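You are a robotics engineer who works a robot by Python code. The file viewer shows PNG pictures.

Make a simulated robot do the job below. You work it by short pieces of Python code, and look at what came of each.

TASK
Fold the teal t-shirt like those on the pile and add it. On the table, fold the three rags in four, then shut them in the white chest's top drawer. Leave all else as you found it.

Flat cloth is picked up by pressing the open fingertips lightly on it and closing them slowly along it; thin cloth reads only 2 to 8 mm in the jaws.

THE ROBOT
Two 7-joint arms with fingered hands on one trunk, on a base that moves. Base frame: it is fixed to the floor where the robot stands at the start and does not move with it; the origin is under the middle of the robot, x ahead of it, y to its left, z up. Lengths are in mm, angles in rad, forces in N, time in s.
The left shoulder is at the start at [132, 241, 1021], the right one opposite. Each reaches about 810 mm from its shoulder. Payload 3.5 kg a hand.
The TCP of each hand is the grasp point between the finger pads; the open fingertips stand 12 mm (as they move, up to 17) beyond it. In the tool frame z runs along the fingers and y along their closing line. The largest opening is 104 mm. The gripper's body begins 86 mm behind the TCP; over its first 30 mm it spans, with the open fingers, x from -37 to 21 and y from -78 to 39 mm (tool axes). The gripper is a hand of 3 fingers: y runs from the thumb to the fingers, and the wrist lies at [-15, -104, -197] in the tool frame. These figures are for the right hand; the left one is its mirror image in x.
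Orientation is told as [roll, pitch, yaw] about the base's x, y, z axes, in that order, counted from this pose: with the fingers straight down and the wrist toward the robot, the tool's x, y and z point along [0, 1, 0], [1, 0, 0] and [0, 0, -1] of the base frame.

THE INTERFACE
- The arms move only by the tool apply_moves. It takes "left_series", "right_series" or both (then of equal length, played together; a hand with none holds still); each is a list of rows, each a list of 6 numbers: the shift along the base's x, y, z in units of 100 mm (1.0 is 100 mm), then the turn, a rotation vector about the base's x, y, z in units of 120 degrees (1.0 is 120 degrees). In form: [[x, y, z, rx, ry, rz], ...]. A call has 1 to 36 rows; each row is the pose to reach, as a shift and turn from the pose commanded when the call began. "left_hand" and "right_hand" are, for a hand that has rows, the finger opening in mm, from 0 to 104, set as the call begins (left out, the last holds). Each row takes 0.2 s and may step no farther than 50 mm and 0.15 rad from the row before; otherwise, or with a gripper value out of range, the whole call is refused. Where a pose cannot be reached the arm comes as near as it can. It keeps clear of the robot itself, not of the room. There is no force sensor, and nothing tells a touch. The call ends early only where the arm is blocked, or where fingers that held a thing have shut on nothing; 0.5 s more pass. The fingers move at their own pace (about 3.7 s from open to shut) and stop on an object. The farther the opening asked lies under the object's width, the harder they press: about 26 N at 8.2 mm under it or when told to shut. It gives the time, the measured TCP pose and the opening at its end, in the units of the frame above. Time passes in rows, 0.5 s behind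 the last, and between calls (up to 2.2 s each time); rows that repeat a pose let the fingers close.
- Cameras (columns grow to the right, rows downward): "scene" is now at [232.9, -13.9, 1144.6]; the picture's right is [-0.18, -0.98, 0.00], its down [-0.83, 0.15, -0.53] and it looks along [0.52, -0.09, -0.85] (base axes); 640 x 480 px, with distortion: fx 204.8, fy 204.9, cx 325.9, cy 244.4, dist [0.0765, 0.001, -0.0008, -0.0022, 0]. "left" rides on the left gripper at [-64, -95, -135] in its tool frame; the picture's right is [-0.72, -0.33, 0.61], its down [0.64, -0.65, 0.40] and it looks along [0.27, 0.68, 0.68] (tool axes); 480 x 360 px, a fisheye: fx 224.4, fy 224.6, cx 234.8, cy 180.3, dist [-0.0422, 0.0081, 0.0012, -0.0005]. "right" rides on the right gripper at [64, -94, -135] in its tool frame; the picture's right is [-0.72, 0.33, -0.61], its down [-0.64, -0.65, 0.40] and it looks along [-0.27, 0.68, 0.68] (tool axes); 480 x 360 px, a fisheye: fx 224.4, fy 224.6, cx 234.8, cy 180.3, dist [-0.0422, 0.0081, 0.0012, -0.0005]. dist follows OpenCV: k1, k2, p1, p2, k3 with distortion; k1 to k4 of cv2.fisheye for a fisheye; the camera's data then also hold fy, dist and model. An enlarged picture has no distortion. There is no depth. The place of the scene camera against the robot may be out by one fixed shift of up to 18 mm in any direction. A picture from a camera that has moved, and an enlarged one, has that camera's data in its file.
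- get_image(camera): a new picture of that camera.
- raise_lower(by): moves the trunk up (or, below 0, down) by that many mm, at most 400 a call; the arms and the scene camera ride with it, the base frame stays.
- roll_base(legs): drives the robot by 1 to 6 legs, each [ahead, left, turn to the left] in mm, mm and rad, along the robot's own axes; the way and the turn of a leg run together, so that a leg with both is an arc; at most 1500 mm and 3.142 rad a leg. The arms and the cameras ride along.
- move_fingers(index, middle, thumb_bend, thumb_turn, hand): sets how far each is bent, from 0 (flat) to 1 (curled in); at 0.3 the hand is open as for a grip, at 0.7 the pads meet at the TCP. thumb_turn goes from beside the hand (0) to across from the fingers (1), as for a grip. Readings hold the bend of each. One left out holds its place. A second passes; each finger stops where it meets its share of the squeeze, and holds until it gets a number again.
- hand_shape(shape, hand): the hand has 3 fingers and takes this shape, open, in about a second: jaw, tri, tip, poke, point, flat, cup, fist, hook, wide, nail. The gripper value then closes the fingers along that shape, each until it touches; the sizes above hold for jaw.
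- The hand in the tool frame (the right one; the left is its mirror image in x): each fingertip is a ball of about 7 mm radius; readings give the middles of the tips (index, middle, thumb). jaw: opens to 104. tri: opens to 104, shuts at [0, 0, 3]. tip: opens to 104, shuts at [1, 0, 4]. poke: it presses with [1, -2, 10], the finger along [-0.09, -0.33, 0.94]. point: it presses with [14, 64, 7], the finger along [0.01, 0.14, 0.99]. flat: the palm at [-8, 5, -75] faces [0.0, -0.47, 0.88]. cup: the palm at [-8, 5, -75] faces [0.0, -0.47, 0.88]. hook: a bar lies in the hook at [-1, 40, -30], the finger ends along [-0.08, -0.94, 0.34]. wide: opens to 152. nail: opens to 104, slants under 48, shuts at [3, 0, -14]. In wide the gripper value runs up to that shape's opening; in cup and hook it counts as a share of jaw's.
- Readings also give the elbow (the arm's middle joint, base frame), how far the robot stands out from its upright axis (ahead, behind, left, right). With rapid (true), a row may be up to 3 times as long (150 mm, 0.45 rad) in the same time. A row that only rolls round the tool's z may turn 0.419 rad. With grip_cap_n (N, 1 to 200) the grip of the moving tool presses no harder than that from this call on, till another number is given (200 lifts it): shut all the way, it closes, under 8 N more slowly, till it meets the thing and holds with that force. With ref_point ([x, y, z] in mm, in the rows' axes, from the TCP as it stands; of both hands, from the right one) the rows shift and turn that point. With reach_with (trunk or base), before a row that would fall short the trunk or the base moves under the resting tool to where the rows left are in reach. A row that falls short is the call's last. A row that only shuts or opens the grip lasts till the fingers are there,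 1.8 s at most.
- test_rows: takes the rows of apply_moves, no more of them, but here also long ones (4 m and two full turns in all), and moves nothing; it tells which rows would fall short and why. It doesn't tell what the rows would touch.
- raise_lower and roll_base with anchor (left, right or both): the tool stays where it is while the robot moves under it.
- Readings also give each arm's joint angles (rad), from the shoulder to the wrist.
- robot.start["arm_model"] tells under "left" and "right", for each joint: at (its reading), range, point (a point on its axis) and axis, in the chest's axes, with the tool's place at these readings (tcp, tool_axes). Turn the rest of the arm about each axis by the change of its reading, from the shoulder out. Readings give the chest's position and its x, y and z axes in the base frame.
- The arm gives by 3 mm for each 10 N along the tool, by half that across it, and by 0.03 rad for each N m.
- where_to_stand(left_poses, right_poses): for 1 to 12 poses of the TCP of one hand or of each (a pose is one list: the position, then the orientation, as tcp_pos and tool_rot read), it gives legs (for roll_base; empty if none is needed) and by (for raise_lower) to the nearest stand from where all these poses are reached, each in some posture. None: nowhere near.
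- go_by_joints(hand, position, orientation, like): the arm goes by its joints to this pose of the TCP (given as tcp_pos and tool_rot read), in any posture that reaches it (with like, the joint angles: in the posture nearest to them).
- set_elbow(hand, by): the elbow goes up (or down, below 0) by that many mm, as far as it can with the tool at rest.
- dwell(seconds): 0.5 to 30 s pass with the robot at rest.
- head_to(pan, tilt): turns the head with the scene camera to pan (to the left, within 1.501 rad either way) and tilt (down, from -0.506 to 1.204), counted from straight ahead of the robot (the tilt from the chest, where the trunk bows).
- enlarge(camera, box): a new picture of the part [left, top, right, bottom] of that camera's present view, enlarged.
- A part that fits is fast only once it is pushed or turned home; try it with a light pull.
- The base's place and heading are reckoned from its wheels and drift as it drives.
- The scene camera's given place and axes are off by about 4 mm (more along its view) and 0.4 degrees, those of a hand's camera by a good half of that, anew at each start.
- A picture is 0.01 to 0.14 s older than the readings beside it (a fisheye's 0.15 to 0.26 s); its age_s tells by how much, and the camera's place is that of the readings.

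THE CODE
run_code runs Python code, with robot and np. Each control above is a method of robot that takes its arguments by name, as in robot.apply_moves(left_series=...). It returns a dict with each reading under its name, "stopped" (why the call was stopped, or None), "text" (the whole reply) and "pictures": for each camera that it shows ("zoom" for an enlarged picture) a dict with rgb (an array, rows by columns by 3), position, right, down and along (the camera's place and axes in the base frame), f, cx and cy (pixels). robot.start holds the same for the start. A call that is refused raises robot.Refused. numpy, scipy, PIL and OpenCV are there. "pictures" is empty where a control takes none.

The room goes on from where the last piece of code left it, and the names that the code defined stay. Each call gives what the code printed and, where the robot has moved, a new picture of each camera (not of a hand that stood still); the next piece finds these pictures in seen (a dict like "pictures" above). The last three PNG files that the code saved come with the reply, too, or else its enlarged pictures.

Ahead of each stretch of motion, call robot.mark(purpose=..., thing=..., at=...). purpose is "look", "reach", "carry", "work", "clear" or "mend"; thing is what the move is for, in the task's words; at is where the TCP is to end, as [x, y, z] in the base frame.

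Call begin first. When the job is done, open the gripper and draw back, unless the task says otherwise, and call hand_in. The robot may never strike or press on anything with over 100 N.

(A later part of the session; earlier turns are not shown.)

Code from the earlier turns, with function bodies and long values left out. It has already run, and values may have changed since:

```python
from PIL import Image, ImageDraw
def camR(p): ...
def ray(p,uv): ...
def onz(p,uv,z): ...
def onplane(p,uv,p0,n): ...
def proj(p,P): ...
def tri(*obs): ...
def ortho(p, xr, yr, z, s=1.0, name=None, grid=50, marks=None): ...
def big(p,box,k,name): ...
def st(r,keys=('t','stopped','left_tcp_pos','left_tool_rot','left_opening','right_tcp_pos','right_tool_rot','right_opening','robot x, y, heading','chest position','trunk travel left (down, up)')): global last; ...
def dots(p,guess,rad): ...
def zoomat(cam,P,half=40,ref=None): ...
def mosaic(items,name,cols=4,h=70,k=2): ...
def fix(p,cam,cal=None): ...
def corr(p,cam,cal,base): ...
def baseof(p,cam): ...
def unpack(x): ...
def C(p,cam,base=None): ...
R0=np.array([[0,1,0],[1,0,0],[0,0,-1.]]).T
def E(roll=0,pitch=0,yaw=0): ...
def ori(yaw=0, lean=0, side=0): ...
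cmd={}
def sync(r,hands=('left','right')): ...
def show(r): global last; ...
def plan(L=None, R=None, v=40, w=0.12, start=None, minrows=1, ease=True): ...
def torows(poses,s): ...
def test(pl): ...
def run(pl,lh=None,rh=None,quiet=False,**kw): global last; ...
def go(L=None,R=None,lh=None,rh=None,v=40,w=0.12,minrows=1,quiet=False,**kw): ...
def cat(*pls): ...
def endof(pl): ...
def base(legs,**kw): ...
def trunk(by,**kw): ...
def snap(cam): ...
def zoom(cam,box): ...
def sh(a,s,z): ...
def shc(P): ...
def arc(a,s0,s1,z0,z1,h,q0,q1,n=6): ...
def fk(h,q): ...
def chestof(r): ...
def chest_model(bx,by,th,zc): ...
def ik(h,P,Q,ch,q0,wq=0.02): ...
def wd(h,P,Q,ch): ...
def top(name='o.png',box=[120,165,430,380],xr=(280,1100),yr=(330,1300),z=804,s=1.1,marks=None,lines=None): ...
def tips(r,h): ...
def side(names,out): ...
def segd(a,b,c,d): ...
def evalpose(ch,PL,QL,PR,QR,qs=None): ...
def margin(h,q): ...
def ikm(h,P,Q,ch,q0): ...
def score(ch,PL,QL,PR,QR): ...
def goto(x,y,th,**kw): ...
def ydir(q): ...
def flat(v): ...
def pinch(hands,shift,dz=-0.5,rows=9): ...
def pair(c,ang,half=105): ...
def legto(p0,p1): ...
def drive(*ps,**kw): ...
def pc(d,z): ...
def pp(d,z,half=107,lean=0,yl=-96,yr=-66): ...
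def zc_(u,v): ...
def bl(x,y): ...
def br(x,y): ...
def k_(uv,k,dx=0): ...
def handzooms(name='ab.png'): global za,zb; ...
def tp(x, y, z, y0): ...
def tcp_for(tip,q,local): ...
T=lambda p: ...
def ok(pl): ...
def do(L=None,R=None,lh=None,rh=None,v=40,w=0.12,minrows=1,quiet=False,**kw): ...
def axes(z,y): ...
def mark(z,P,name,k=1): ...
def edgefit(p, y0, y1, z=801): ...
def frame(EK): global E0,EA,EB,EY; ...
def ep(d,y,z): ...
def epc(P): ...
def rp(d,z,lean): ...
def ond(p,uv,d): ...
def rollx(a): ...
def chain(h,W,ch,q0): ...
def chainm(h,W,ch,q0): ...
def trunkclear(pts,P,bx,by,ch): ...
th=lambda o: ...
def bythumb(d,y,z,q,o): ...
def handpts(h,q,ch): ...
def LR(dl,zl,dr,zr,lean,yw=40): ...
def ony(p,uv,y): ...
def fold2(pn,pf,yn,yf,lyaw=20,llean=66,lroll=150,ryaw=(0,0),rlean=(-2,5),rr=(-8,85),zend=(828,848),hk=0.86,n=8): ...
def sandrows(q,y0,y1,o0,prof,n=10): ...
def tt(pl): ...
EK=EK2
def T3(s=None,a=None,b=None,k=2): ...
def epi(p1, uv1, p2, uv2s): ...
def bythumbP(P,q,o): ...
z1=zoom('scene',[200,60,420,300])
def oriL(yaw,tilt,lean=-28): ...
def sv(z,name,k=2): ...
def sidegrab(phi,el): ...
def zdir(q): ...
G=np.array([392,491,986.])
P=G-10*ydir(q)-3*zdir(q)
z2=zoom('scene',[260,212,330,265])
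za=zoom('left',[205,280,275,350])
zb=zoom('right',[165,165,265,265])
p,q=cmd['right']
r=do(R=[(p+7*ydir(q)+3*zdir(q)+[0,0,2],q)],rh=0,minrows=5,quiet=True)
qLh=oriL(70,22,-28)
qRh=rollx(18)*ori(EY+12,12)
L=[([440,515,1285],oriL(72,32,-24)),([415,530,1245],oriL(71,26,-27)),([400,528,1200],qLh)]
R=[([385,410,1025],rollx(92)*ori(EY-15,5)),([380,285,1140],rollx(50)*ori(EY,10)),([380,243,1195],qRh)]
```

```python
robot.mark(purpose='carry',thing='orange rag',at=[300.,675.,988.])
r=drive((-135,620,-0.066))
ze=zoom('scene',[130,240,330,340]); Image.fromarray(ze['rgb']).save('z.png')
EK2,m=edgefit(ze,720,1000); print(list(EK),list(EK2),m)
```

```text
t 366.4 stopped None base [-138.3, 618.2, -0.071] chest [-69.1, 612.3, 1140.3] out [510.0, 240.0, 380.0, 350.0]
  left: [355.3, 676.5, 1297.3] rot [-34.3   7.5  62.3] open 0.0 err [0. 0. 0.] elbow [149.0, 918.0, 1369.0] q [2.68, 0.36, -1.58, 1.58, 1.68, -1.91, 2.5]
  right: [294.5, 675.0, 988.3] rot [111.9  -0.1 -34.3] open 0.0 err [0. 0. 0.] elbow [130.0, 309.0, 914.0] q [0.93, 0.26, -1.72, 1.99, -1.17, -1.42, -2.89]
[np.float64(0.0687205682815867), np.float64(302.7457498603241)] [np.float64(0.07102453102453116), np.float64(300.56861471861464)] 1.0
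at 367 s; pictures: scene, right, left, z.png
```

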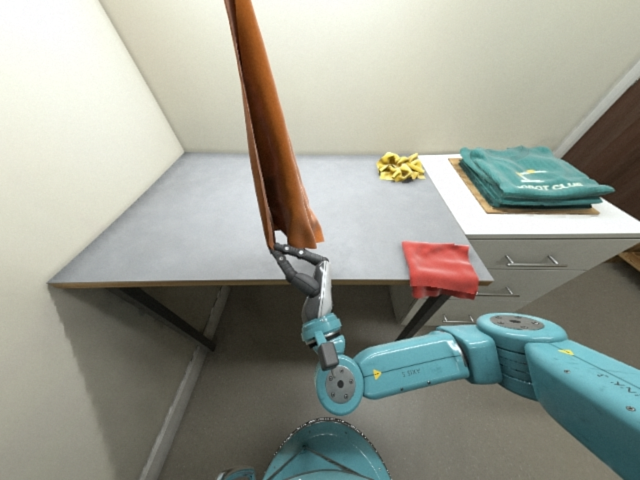

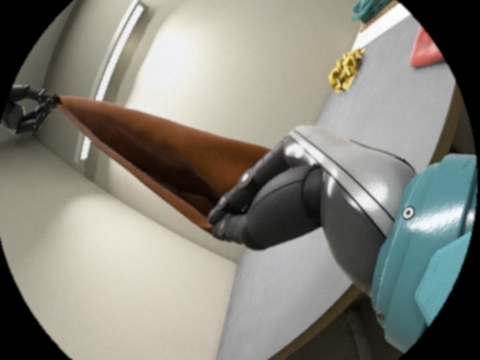

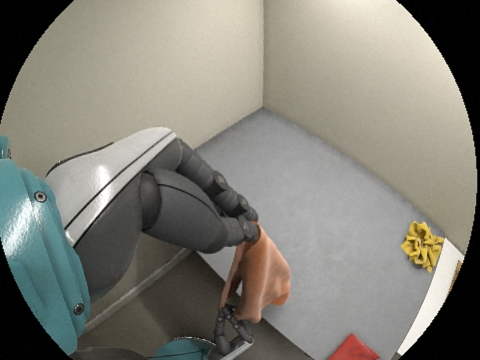

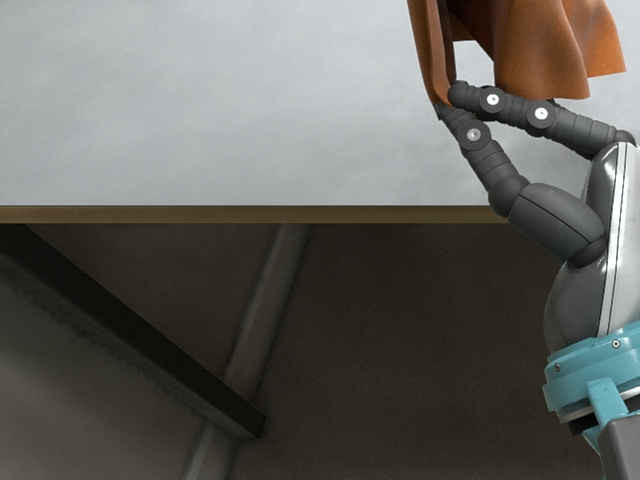

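```python
EK=EK2; frame(EK)
z1=zoom('scene',[385,225,505,310]); sv(z1,'z1.png')
qLh=oriL(68,14,-24); qRh=rollx(16)*ori(EY+14,5)
L=[(ep(-30,690,1285),oriL(72,26,-24)),(ep(-62,705,1200),oriL(70,18,-24)),(ep(-62,702,1068),qLh)]
R=[(ep(-50,600,1010),rollx(88)*ori(EY-12,-3)),(ep(-56,465,1045),rollx(45)*ori(EY+4,-3)),(ep(-62,412,1066),qRh)]
pl=plan(L,R,[26,32,26],0.12); tt(pl); print([round(np.linalg.norm(a[0]-b[0])) for a,b in zip(pl['left'],pl['right'])])
```

```text
19 right hand would fall short: row 11, 12, 13, 14, 15, 16, 17, 18, 19 (row 11: joint 3, 7 at its end (1 is at the shoulder); short by 4.0 mm and 0.017 rad; another posture of the arm reaches the last pose; with reach_with the robot looks for a place from which the rows are in reach) left 
[311, 307, 303, 299, 295, 292, 289, 286, 284, 282, 283, 284, 286, 286, 285, 284, 285, 287, 290]
at 370 s; pictures: scene, z1.png
```

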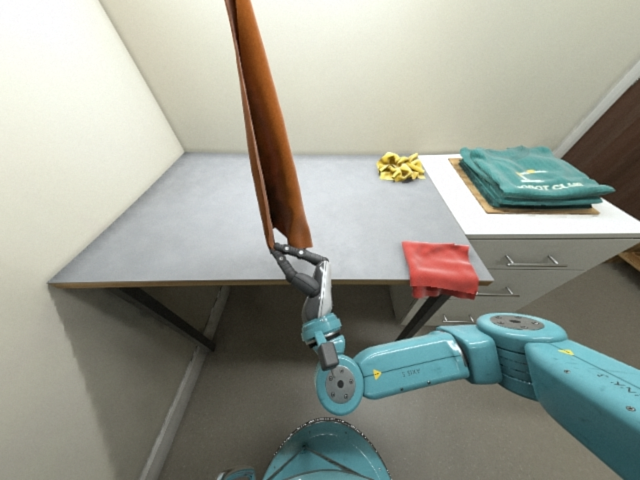

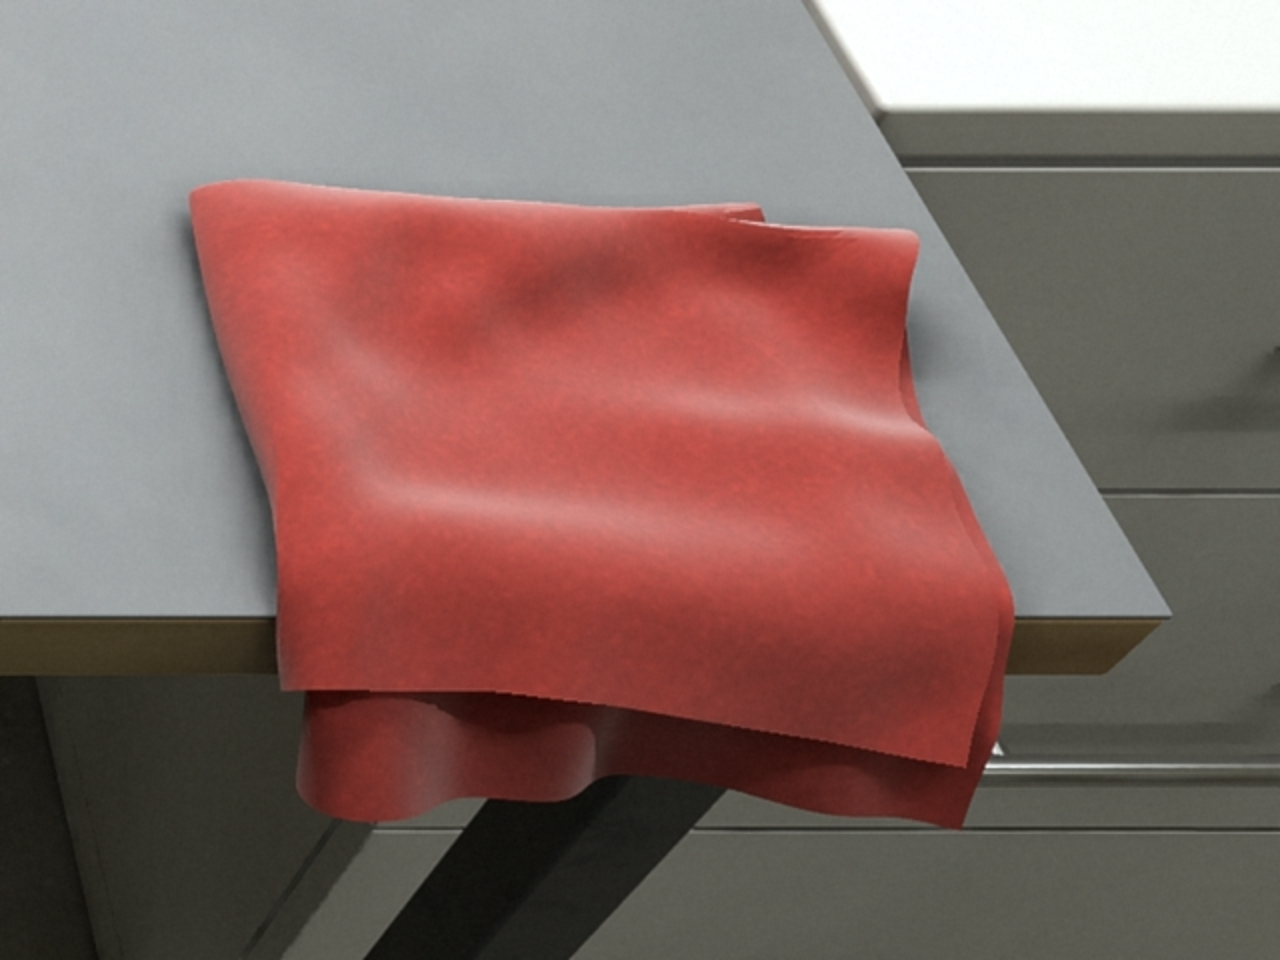

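```python
for uv,z in [((190,190),812),((278,617),806),((1015,610),806),((1170,617),801)]: print(epc(onz(z1,k_(uv,2),z)).round(0))
C1={'a':[(ep(-45,590,1005),rollx(100)*ori(EY-5,0)),(ep(-50,470,1030),rollx(70)*ori(EY,-5)),(ep(-62,412,1066),qRh)],
'b':[(ep(-40,590,1005),rollx(95)*ori(EY-5,-8)),(ep(-40,470,1030),rollx(55)*ori(EY-10,-10)),(ep(-62,412,1066),rollx(12)*ori(EY+5,0))],
'c':[(ep(-40,590,1005),rollx(90)*ori(EY,5)),(ep(-40,470,1030),rollx(45)*ori(EY+0,10)),(ep(-62,412,1066),rollx(12)*ori(EY+10,5))]}
for k,R in C1.items(): print(k,end=' '); tt(plan(L,R,[26,32,26],0.12))
```

```text
[123. 366. 812.]
[ -3. 374. 806.]
[ -1. 205. 806.]
[ -0. 165. 801.]
a 18 right hand would fall short: row 11, 12, 13, 14, 15, 16, 17, 18 (row 11: joint 3, 7 at its end (1 is at the shoulder); short by 12.0 mm and 0.105 rad; another posture of the arm reaches the last pose; with reach_with the robot looks for a place from which the rows are in reach) left 
b 19 right hand would fall short: row 11, 12, 13, 14, 15, 16, 17, 18, 19 (row 11: joint 3 at its end (1 is at the shoulder); short by 8.0 mm and 0.052 rad; another posture of the arm reaches the last pose; with reach_with the robot looks for a place from which the rows are in reach) left 
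c 17 right hand would fall short: row 9, 10, 11, 12, 13, 14, 15, 16, 17 (row 9: joint 4, 7 at its end (1 is at the shoulder); short by 10.0 mm and 0.052 rad; another posture of the arm reaches the last pose; with reach_with the robot looks for a place from which the rows are in reach) left
at 372 s; pictures: scene
```

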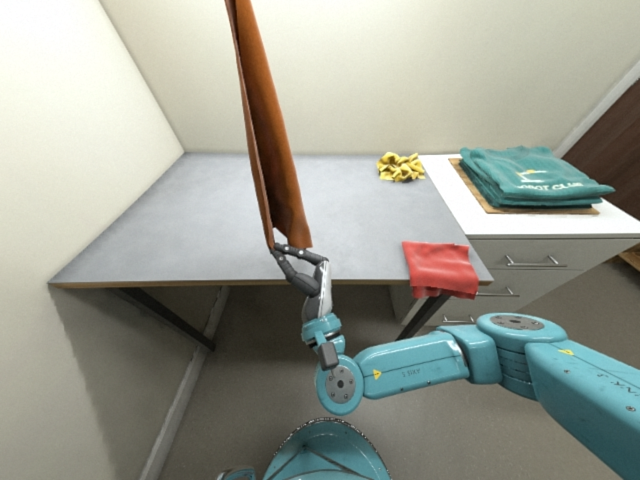

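```python
qLh=oriL(68,18,-24)
L=[(ep(-58,700,1195),oriL(71,22,-24)),(ep(-55,704,1062),oriL(70,16,-24)),(ep(30,704,965),qLh)]
C1={'a':[(ep(-45,610,935),rollx(100)*ori(EY-8,0)),(ep(-20,475,930),rollx(62)*ori(EY,-3)),(ep(30,412,962),rollx(16)*ori(EY+12,5))],
'b':[(ep(-35,610,935),rollx(95)*ori(EY,-5)),(ep(0,475,925),rollx(50)*ori(EY,-5)),(ep(45,412,955),rollx(14)*ori(EY+10,3))]}
for k,R in C1.items():
    print(k,end=' '); pl=plan(L,R,[26,30,24],0.12); tt(pl); print([round(np.linalg.norm(a[0]-b[0])) for a,b in zip(pl['left'],pl['right'])])
```

```text
a 18 right hand would fall short: row 13, 14, 15, 16, 17, 18 (row 13: joint 3, 7 at its end (1 is at the shoulder); short by 10.0 mm and 0.087 rad; another posture of the arm reaches the last pose; with reach_with the robot looks for a place from which the rows are in reach) left 
[309, 303, 296, 289, 278, 266, 258, 254, 256, 262, 267, 270, 275, 279, 284, 288, 291, 292]
b 18 right hand would fall short: row 13, 14, 15, 16, 17, 18 (row 13: joint 3, 7 at its end (1 is at the shoulder); short by 12.0 mm and 0.087 rad; another posture of the arm reaches the last pose; with reach_with the robot looks for a place from which the rows are in reach) left 
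[308, 302, 296, 290, 283, 274, 266, 261, 259, 261, 265, 271, 275, 278, 280, 283, 288, 293]
at 372 s; pictures: scene
```

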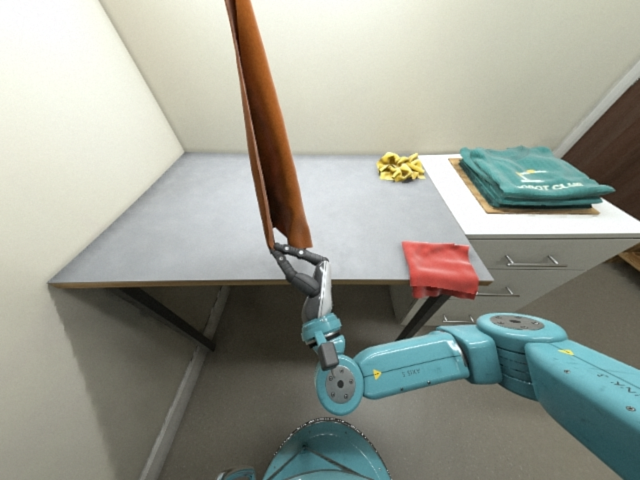

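```python
import itertools
good=[]
for d2,r2,yw,ln in itertools.product((0,40),(90,75),(0,15),(0,12)):
    L=[(ep(-58,700,1195),oriL(71,22,-24)),(ep(-45,704,1050),oriL(70,16,-24)),(ep(80,704,945),qLh)]
    R=[(ep(-40,600,935),rollx(100)*ori(EY,0)),(ep(d2,450,925),rollx(r2)*ori(EY+yw,ln)),(ep(80,412,942),rollx(20)*ori(EY+10,8))]
    print(d2,r2,yw,ln,end=' '); tt(plan(L,R,[26,30,24],0.12))
```

```text
0 90 0 0 21 every row is in reach left 
0 90 0 12 21 right hand would fall short: row 17, 18, 19, 20, 21 (row 17: joint 3, 7 at its end (1 is at the shoulder); short by 3.0 mm and 0.052 rad; another posture of the arm reaches the last pose; with reach_with the robot looks for a place from which the rows are in reach) left 
0 90 15 0 20 every row is in reach left 
0 90 15 12 21 right hand would fall short: row 18, 19, 20, 21 (row 18: joint 3, 7 at its end (1 is at the shoulder); short by 7.0 mm and 0.122 rad; another posture of the arm reaches the last pose; with reach_with the robot looks for a place from which the rows are in reach) left 
0 75 0 0 19 every row is in reach left 
0 75 0 12 19 right hand would fall short: row 15, 16, 17, 18, 19 (row 15: joint 3, 7 at its end (1 is at the shoulder); short by 10.0 mm and 0.122 rad; another posture of the arm reaches the last pose; with reach_with the robot looks for a place from which the rows are in reach) left 
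0 75 15 0 18 every row is in reach left 
0 75 15 12 19 right hand would fall short: row 16, 17, 18, 19 (row 16: joint 3, 7 at its end (1 is at the shoulder); short by 10.0 mm and 0.14 rad; another posture of the arm reaches the last pose; with reach_with the robot looks for a place from which the rows are in reach) left 
40 90 0 0 21 every row is in reach left 
40 90 0 12 21 right hand would fall short: row 18, 19, 20, 21 (row 18: joint 3, 7 at its end (1 is at the shoulder); short by 3.0 mm and 0.087 rad; another posture of the arm reaches the last pose; with reach_with the robot looks for a place from which the rows are in reach) left 
40 90 15 0 21 every row is in reach left 
40 90 15 12 21 right hand would fall short: row 19, 20, 21 (row 19: joint 3, 7 at its end (1 is at the shoulder); short by 4.0 mm and 0.157 rad; another posture of the arm reaches the last pose; with reach_with the robot looks for a place from which the rows are in reach) left 
40 75 0 0 19 every row is in reach left 
40 75 0 12 19 right hand would fall short: row 16, 17, 18, 19 (row 16: joint 3, 7 at its end (1 is at the shoulder); short by 6.0 mm and 0.122 rad; another posture of the arm reaches the last pose; with reach_with the robot looks for a place from which the rows are in reach) left 
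40 75 15 0 19 every row is in reach left 
40 75 15 12 19 right hand would fall short: row 16, 17, 18, 19 (row 16: joint 3, 7 at its end (1 is at the shoulder); short by 2.0 mm and 0.052 rad; another posture of the arm reaches the last pose; with reach_with the robot looks for a place from which the rows are in reach) left
at 372 s; pictures: scene
```

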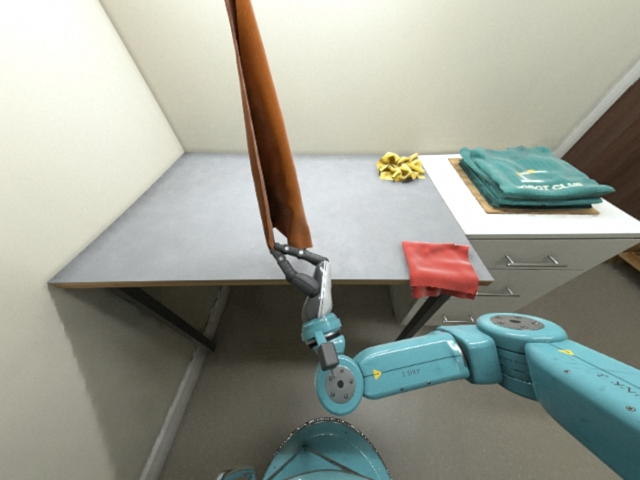

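```python
L=[(ep(-62,700,1195),oriL(71,22,-24)),(ep(-62,704,1040),oriL(70,14,-24)),(ep(10,704,965),qLh)]
R=[(ep(-42,600,935),rollx(100)*ori(EY,-3)),(ep(-25,445,930),rollx(72)*ori(EY+3,-8)),(ep(15,408,962),rollx(22)*ori(EY+8,0))]
pl=plan(L,R,[26,28,20],0.12); print([round(np.linalg.norm(a[0]-b[0])) for a,b in zip(pl['left'],pl['right'])]); ok(pl)
robot.mark(purpose='work',thing='orange rag',at=[float(x) for x in R[-1][0]])
r=run(pl)
z1=zoom('scene',[230,170,450,335]); sv(z1,'z1.png')
```

```text
[310, 305, 299, 291, 281, 269, 261, 262, 270, 280, 285, 287, 290, 292, 294, 296, 296, 296]
Traceback (most recent call last):
  File "code184", line 3, in <module>
    pl=plan(L,R,[26,28,20],0.12); print([round(np.linalg.norm(a[0]-b[0])) for a,b in zip(pl['left'],pl['right'])]); ok(pl)
                                                                                                                    ~~^^^^
  File "code89", line 6, in ok
    raise RuntimeError('not run: '+t.split('fingertips at the last')[0])
RuntimeError: not run: right hand would fall short: row 14, 15, 16, 17, 18 (row 14: joint 3 at its end (1 is at the shoulder); short by 4.0 mm and 0.052 rad; another posture of the arm reaches the last pose; with reach_with the robot looks for a place from which the rows are in reach)
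left
at 372 s; pictures: scene
```

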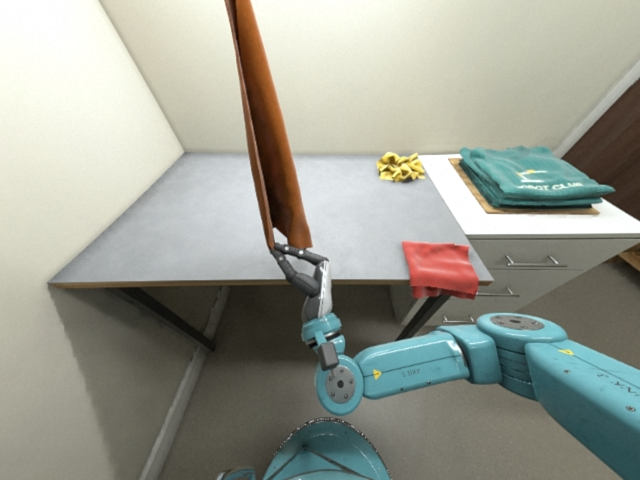

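```python
L=[(ep(-62,700,1195),oriL(71,22,-24)),(ep(-62,704,1050),oriL(70,14,-24)),(ep(-12,704,945),oriL(68,14,-24))]
R=[(ep(-42,600,935),rollx(100)*ori(EY,-3)),(ep(-28,460,928),rollx(84)*ori(EY+3,-4)),(ep(-5,408,938),rollx(72)*ori(EY+5,-4))]
pl=plan(L,R,[26,28,20],0.12); print([round(np.linalg.norm(a[0]-b[0])) for a,b in zip(pl['left'],pl['right'])]); ok(pl)
assert tt(plan(L+[(ep(110,704,935),qLh)],R+[(ep(110,408,935),rollx(20)*ori(EY+10,6))],[26,28,20,20],0.12))
robot.mark(purpose='work',thing='orange rag',at=[float(x) for x in R[-1][0]])
r=run(pl)
z1=zoom('scene',[230,170,450,335]); sv(z1,'z1.png')
```

```text
[310, 305, 299, 293, 284, 273, 264, 262, 265, 271, 275, 279, 284, 289, 293, 296, 296]
24 every row is in reach left 
t 375.4 stopped None base [-138.5, 618.6, -0.071] chest [-69.6, 612.8, 1140.7] out [520.0, 240.0, 440.0, 590.0]
  left: [338.4, 703.5, 945.2] rot [-13.5  18.2  63.1] open 0.0 err [-0.1  0.4  0.2] elbow [232.0, 963.0, 1231.0] q [2.14, 0.53, -1.92, 2.1, 1.46, -1.5, 2.82]
  right: [324.4, 407.8, 938.2] rot [72.  -3.3  1.1] open 0.0 err [-0.1  0.5  0.2] elbow [25.0, 83.0, 1129.0] q [1.85, 1.27, -2.24, 1.99, -2.38, -0.38, -1.32]
at 376 s; pictures: scene, right, left, z1.png
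```

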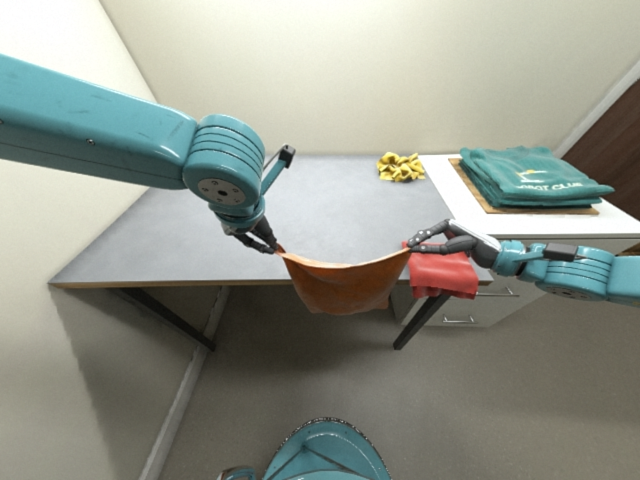

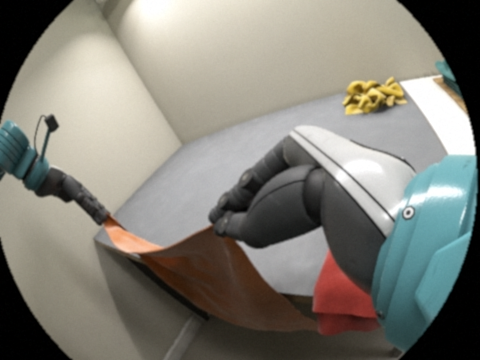

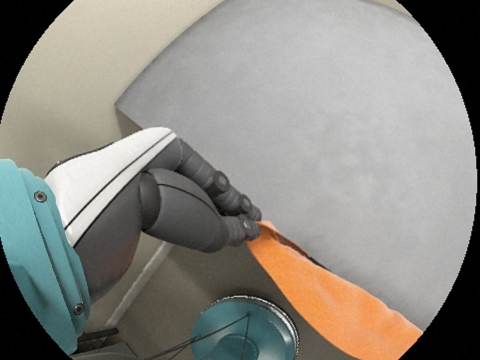

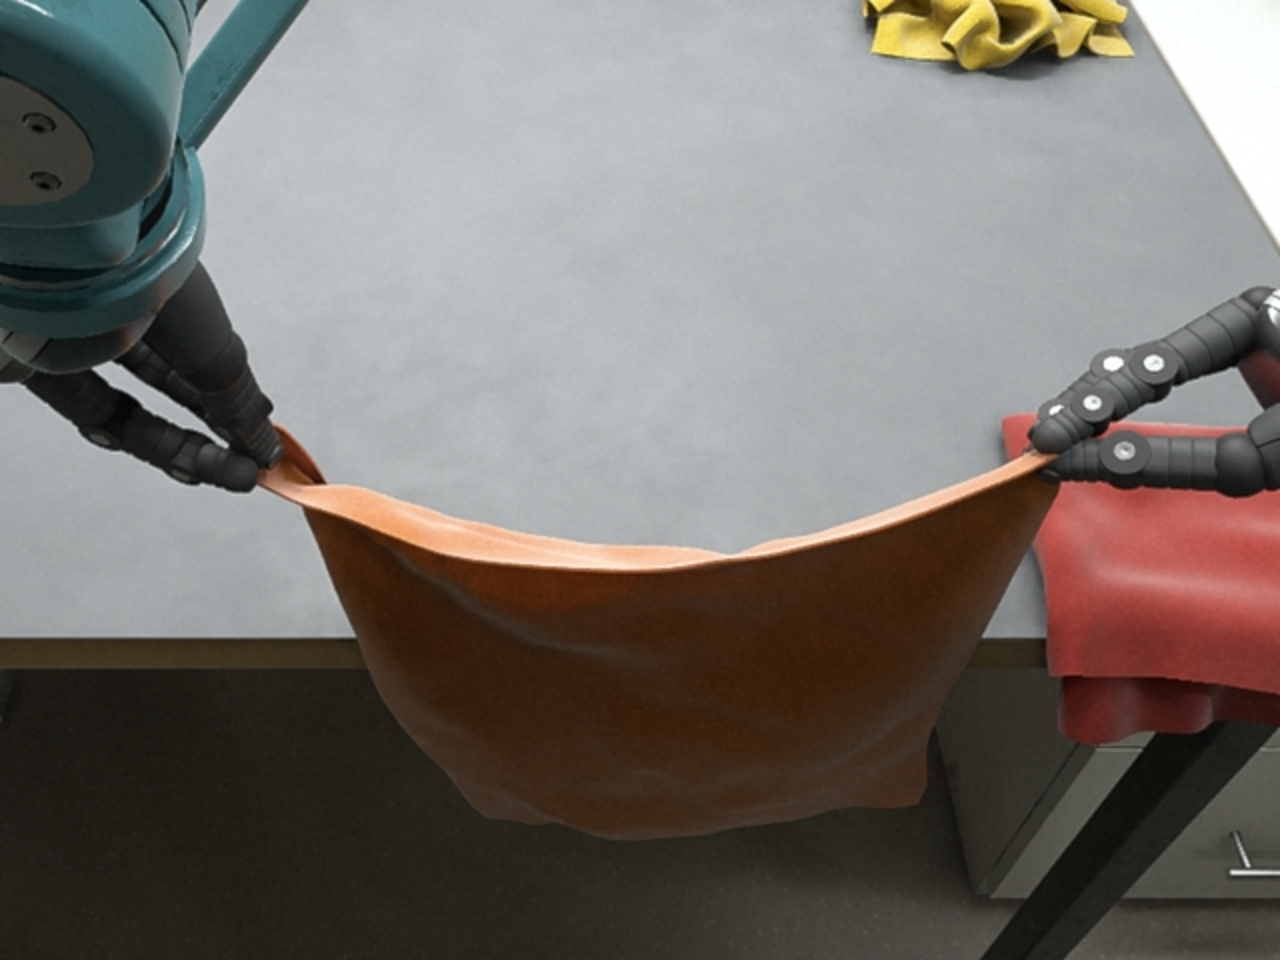

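```python
za=zoom('left',[235,195,395,355]); sv(za,'a.png'); zb=zoom('right',[80,190,330,360]); sv(zb,'b.png')
for uv in [(485,815),(920,800),(355,638),(982,638),(630,840)]: print(uv,[epc(ond(z1,k_(uv,2),d)).round(0) for d in (-30,-5,20)])
```

```text
(485, 815) [array([-30., 629., 681.]), array([ -5., 633., 624.]), array([ 20., 637., 567.])]
(920, 800) [array([-30., 412., 699.]), array([ -5., 395., 644.]), array([ 20., 378., 589.])]
(355, 638) [array([-30., 673., 849.]), array([ -5., 681., 809.]), array([ 20., 689., 768.])]
(982, 638) [array([-30., 421., 850.]), array([ -5., 404., 809.]), array([ 20., 388., 769.])]
(630, 840) [array([-30., 554., 650.]), array([ -5., 551., 590.]), array([ 20., 547., 530.])]
at 378 s; pictures: a.png, b.png
```

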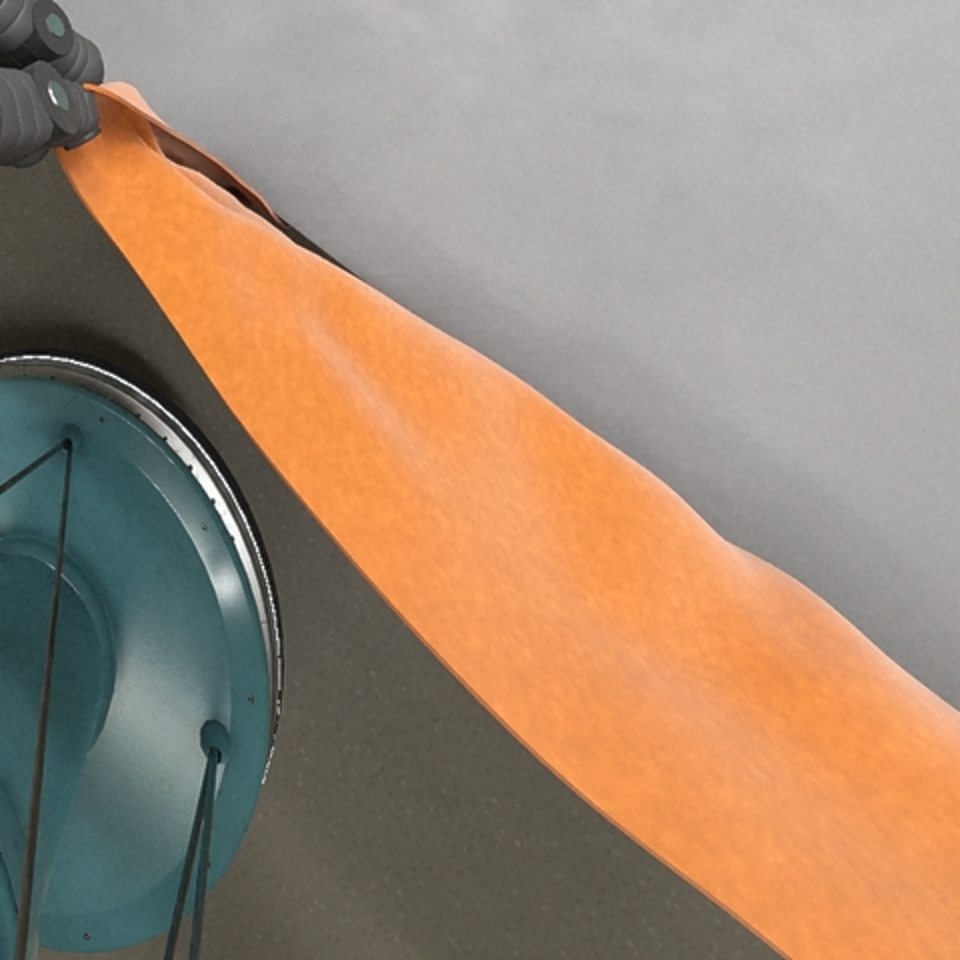

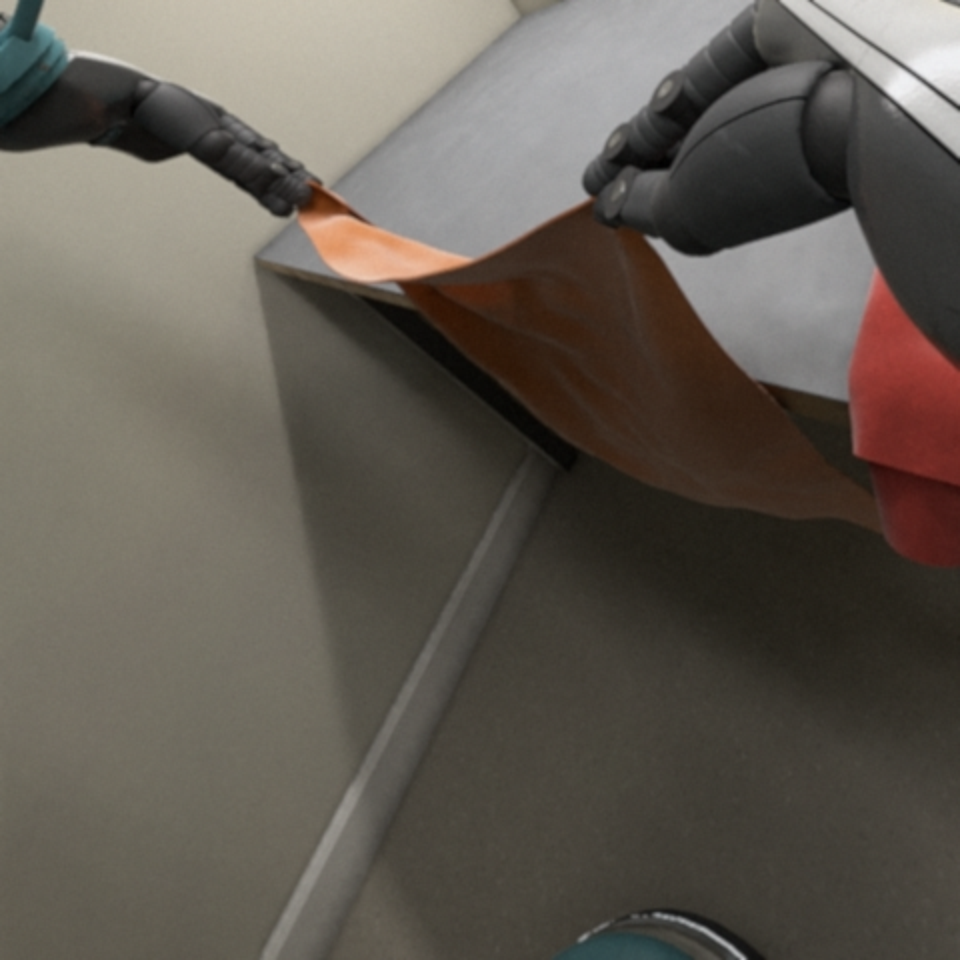

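```python
L=[(ep(-85,716,950),oriL(72,6,-24))]; R=[(ep(-80,409,945),rollx(74)*ori(EY+5,-6))]
pl=plan(L,R,40,0.12); tt(pl)
robot.mark(purpose='mend',thing='orange rag',at=[float(x) for x in L[-1][0]])
ok(pl); r=run(pl)
z1=zoom('scene',[230,200,450,365]); sv(z1,'z1.png')
```

```text
2 every row is in reach left 
t 378.9 stopped None base [-138.5, 618.6, -0.071] chest [-69.7, 613.0, 1140.3] out [450.0, 240.0, 460.0, 610.0]
  left: [265.3, 721.2, 949.9] rot [-6.  22.1 69.7] open 0.0 err [-1.2  1.  -0.1] elbow [221.0, 983.0, 1237.0] q [2.18, 0.6, -1.88, 2.28, 1.65, -1.54, 2.96]
  right: [249.3, 414.3, 945.7] rot [73.8 -3.1  3. ] open 0.0 err [-0.4  0.7  0.7] elbow [-39.0, 70.0, 1123.0] q [1.88, 1.49, -2.32, 2.22, -2.54, -0.35, -1.28]
at 379 s; pictures: scene, right, left, z1.png
```

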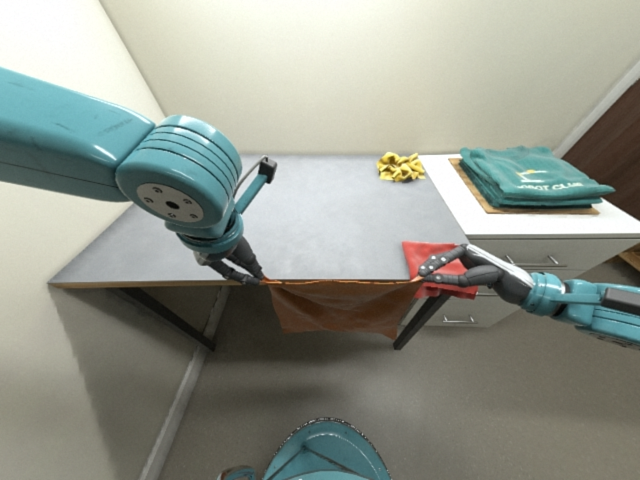

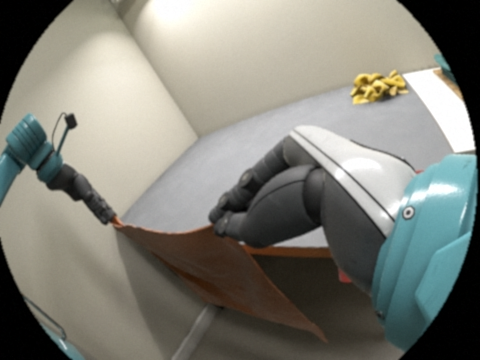

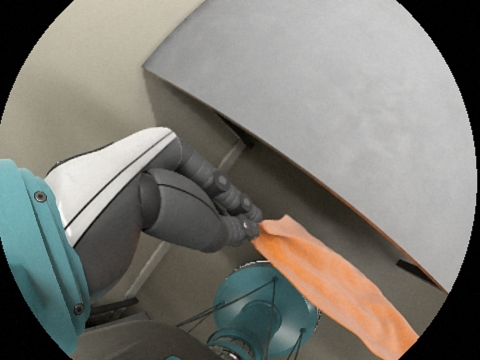

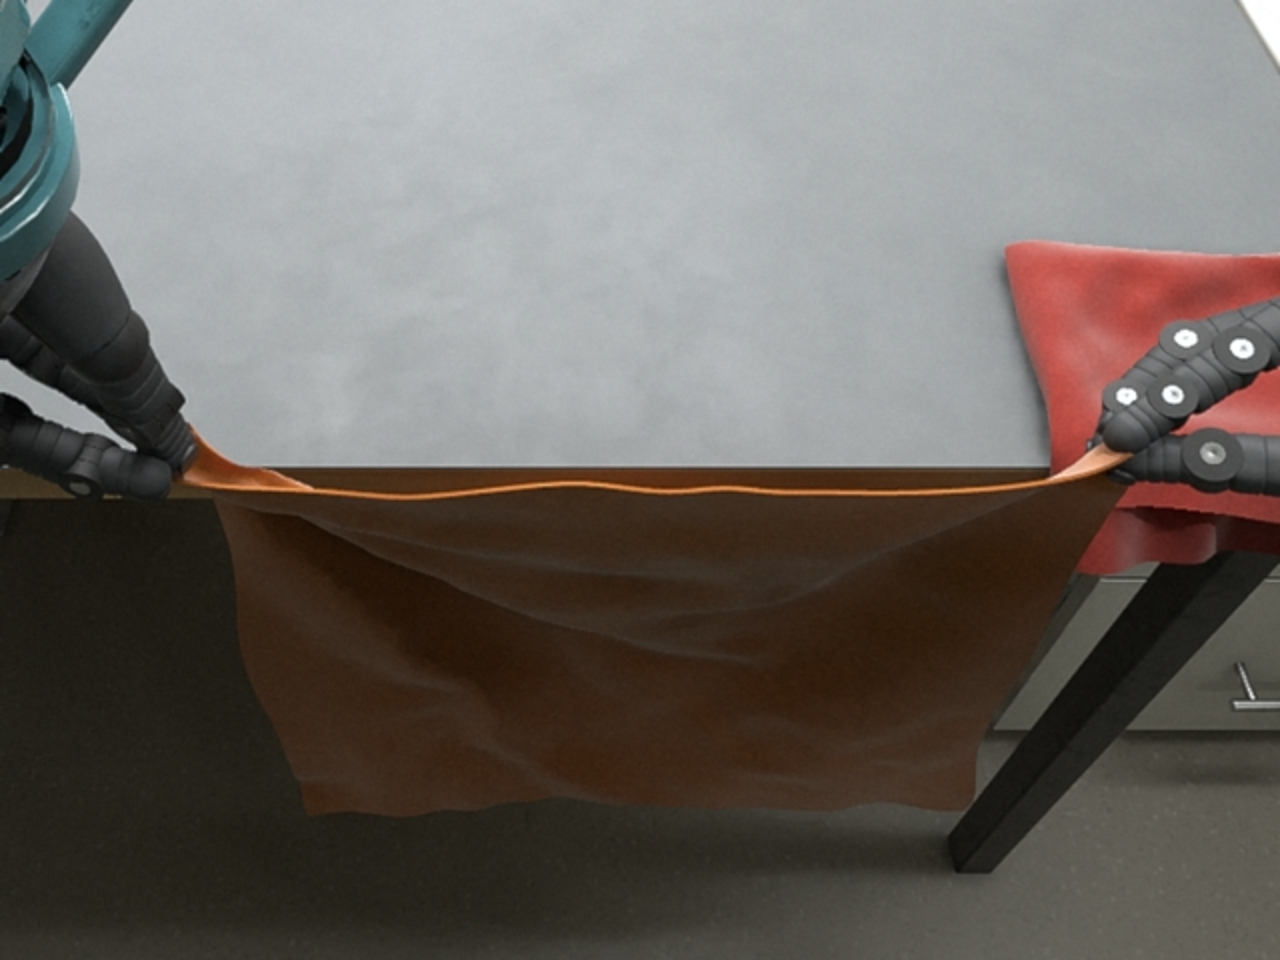

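```python
for uv in [(305,815),(970,805)]: print(uv,[epc(ond(z1,k_(uv,2),d)).round(0) for d in (-110,-80,-50)])
L=[(ep(20,715,945),oriL(70,14,-24)),(ep(120,715,932),oriL(68,20,-24)),(ep(220,715,915),oriL(68,24,-24))]
R=[(ep(20,411,943),rollx(64)*ori(EY+5,-4)),(ep(120,411,932),rollx(30)*ori(EY+8,3)),(ep(220,411,915),rollx(18)*ori(EY+12,10))]
robot.mark(purpose='work',thing='orange rag',at=[float(x) for x in R[-1][0]])
r=do(L=L,R=R,v=[22,22,18],w=0.12)
z1=zoom('scene',[250,180,430,315]); sv(z1,'z1.png')
```

```text
(305, 815) [array([-110.,  709.,  677.]), array([-80., 729., 578.]), array([-50., 749., 479.])]
(970, 805) [array([-110.,  405.,  693.]), array([-80., 374., 596.]), array([-50., 343., 500.])]
t 383.1 stopped None base [-138.5, 618.6, -0.071] chest [-69.6, 612.8, 1140.1] out [740.0, 240.0, 370.0, 440.0]
  left: [569.8, 698.3, 914.8] rot [-22.7  13.6  60.6] open 0.0 err [-0.9  0.7 -0.2] elbow [267.0, 882.0, 1169.0] q [1.9, 0.26, -1.95, 1.13, 1.3, -1.22, 2.27]
  right: [548.4, 395.1, 915.2] rot [ 18.5 -13.1   4.2] open 0.0 err [-0.7  0.7  0.2] elbow [189.0, 234.0, 1222.0] q [2.16, 0.46, -2.58, 1.36, -2.31, 0.02, -1.34]
at 383 s; pictures: scene, right, left, z1.png
```

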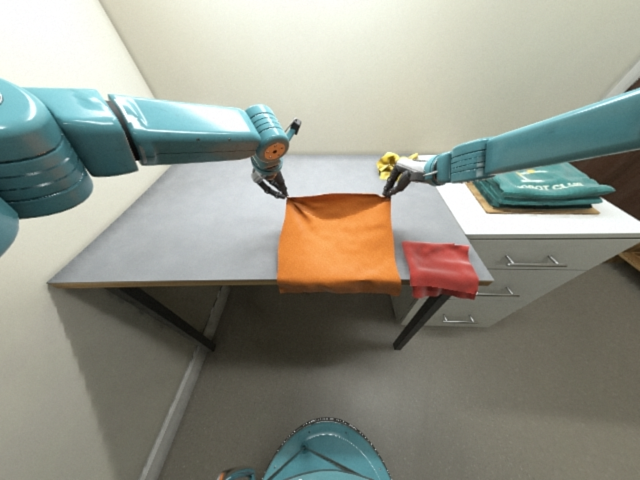

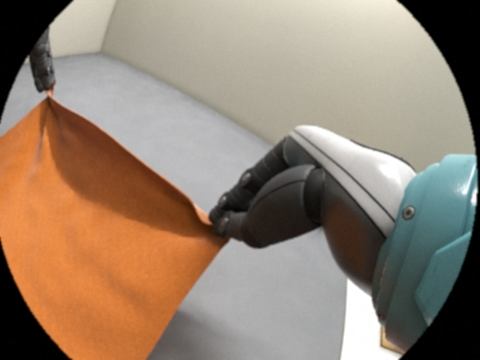

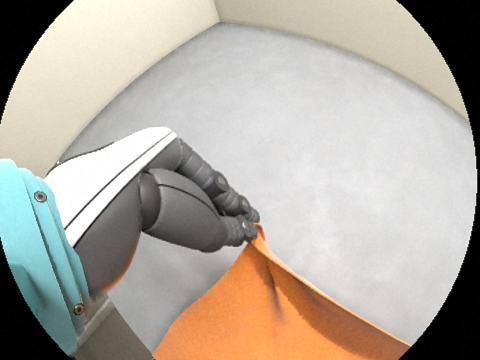

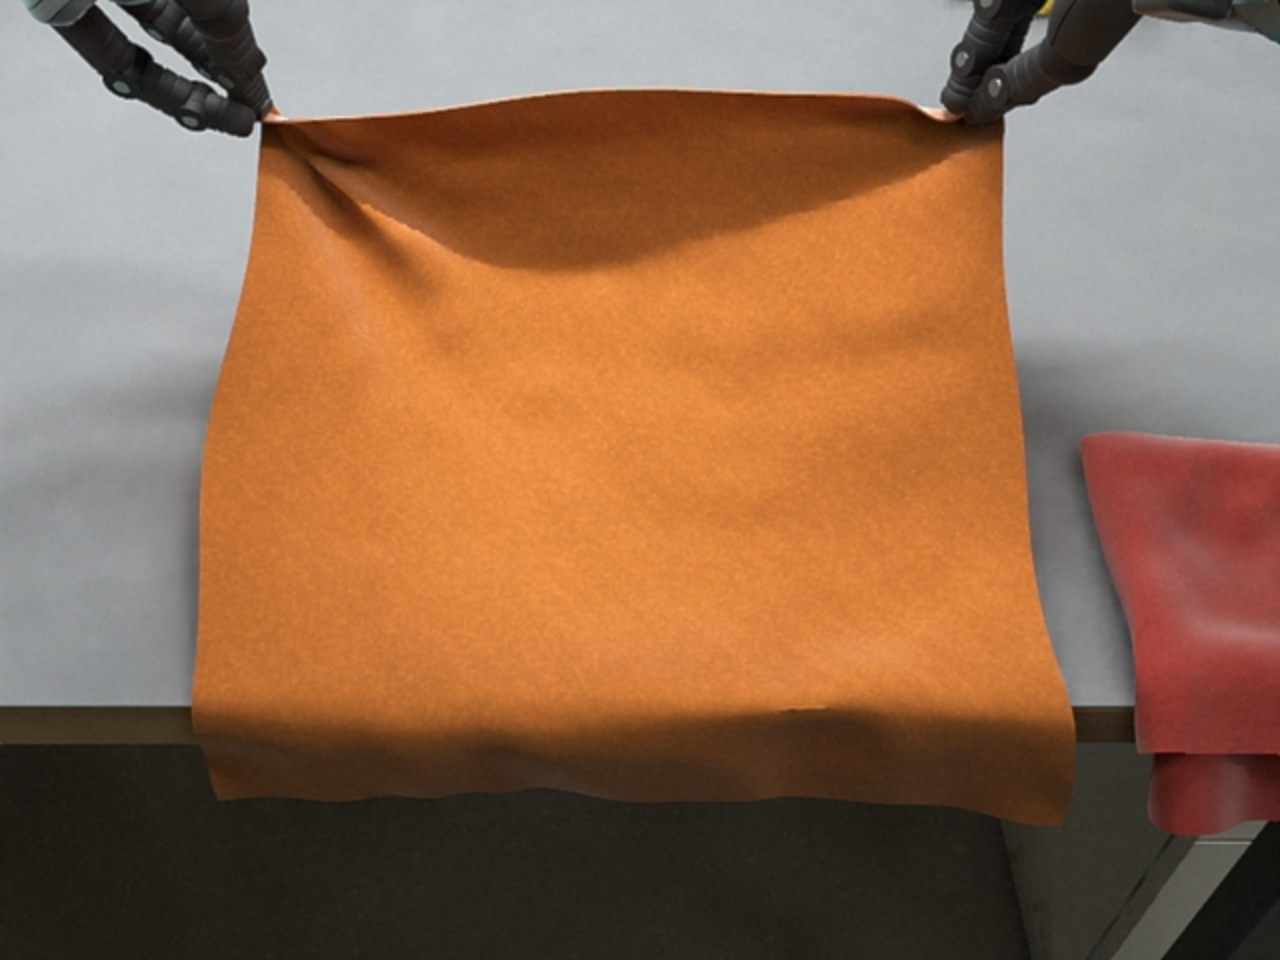

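```python
print([epc(onz(z1,k_(uv,2),803)).round(0) for uv in [(192,706),(1073,706),(200,560),(1030,560)]])
for uv in [(218,800),(640,802),(1063,825)]: print(uv,[epc(ond(z1,k_(uv,2),d)).round(0) for d in (-30,-22,-15)])
a=C(snap('left'),'left'); b=C(snap('right'),'right'); sv(a,'a.png'); sv(b,'b.png')
z2=zoom('scene',[265,185,305,215]); z3=zoom('scene',[370,183,410,213]); Image.fromarray(z2['rgb']).save('c.png');Image.fromarray(z3['rgb']).save('d.png'); side(['c.png','d.png'],'cd.png')
```

```text
[array([ -1., 719., 803.]), array([ -1., 396., 803.]), array([ 66., 727., 803.]), array([ 66., 397., 803.])]
(218, 800) [array([-30., 708., 786.]), array([-22., 712., 771.]), array([-15., 715., 758.])]
(640, 802) [array([-30., 555., 784.]), array([-22., 554., 769.]), array([-15., 553., 756.])]
(1063, 825) [array([-30., 397., 767.]), array([-22., 391., 751.]), array([-15., 386., 738.])]
at 385 s; pictures: a.png, b.png, cd.png
```

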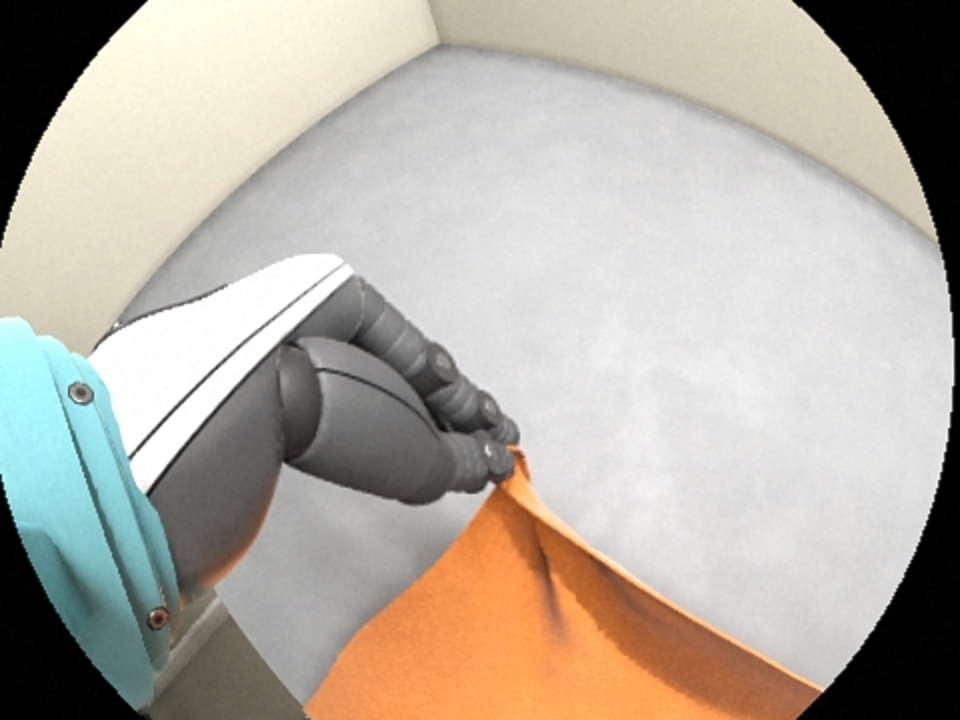

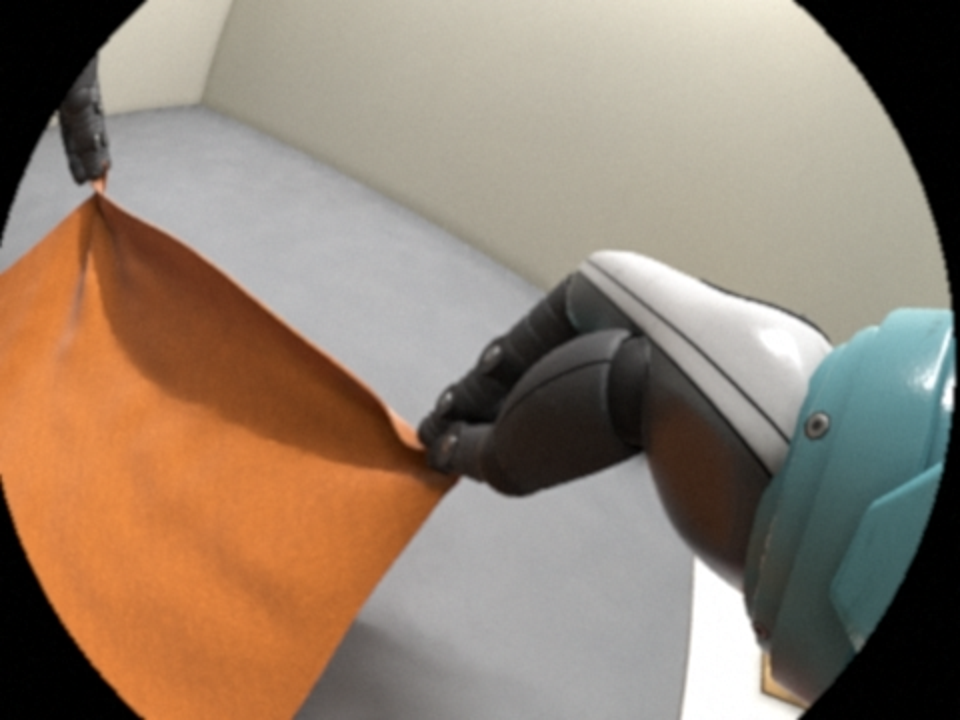

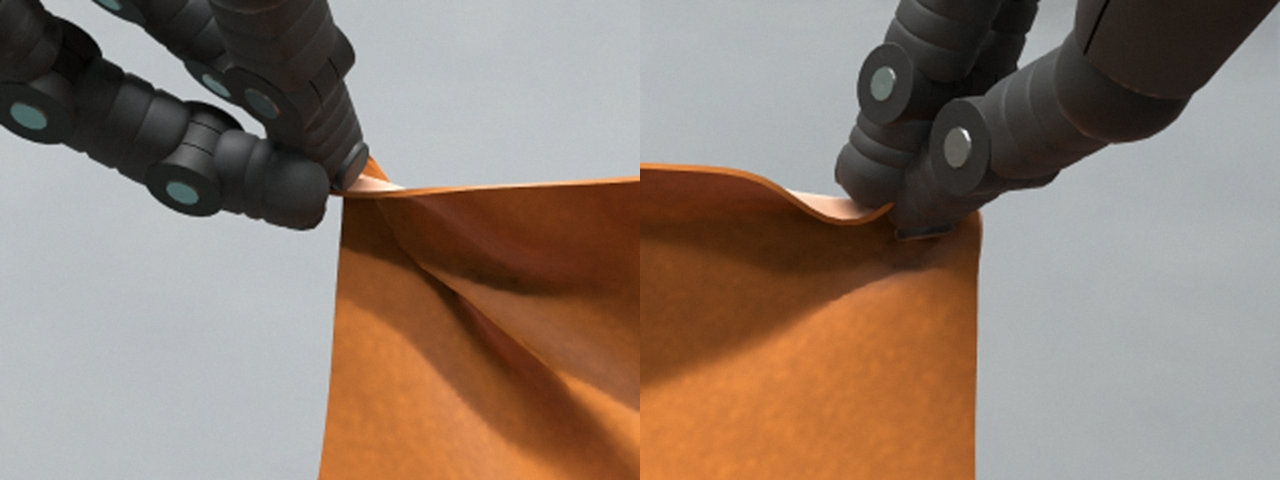

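```python
def fold1(yl,yr,d0,z0,dend,qLs,qRs,ov=30):
    L=[(ep(d0[0],yl,z0[0]),qLs[0]),(ep(140,yl,932),qLs[1]),(ep(75,yl,912),qLs[2]),(ep(dend[0]+22,yl,862),qLs[3]),(ep(dend[0],yl,824),qLs[4])]
    R=[(ep(d0[1],yr,z0[1]),qRs[0]),(ep(140,yr,936),qRs[1]),(ep(72,yr,915),qRs[2]),(ep(dend[1]+22,yr,862),qRs[3]),(ep(dend[1],yr,823),qRs[4])]
    return L,R
qLs=[oriL(68,24,-24),oriL(68,22,-26),oriL(68,24,-28),oriL(68,26,-30),oriL(68,28,-32)]
for ye,le in ((25,45),(35,45),(20,35)):
    qRs=[rollx(18)*ori(EY+12,10),rollx(10)*ori(EY+16,18),ori(EY+ye,le-15),ori(EY+ye,le-7),ori(EY+ye,le)]
    L,R=fold1(713,410,(234,240),(919,922),(8,1),qLs,qRs)
    print(ye,le,end=' '); tt(plan(L,R,[10,26,26,22,15],0.12))
```

```text
25 45 16 every row is in reach left 
35 45 16 every row is in reach left 
20 35 16 every row is in reach left
at 385 s; pictures: scene
```

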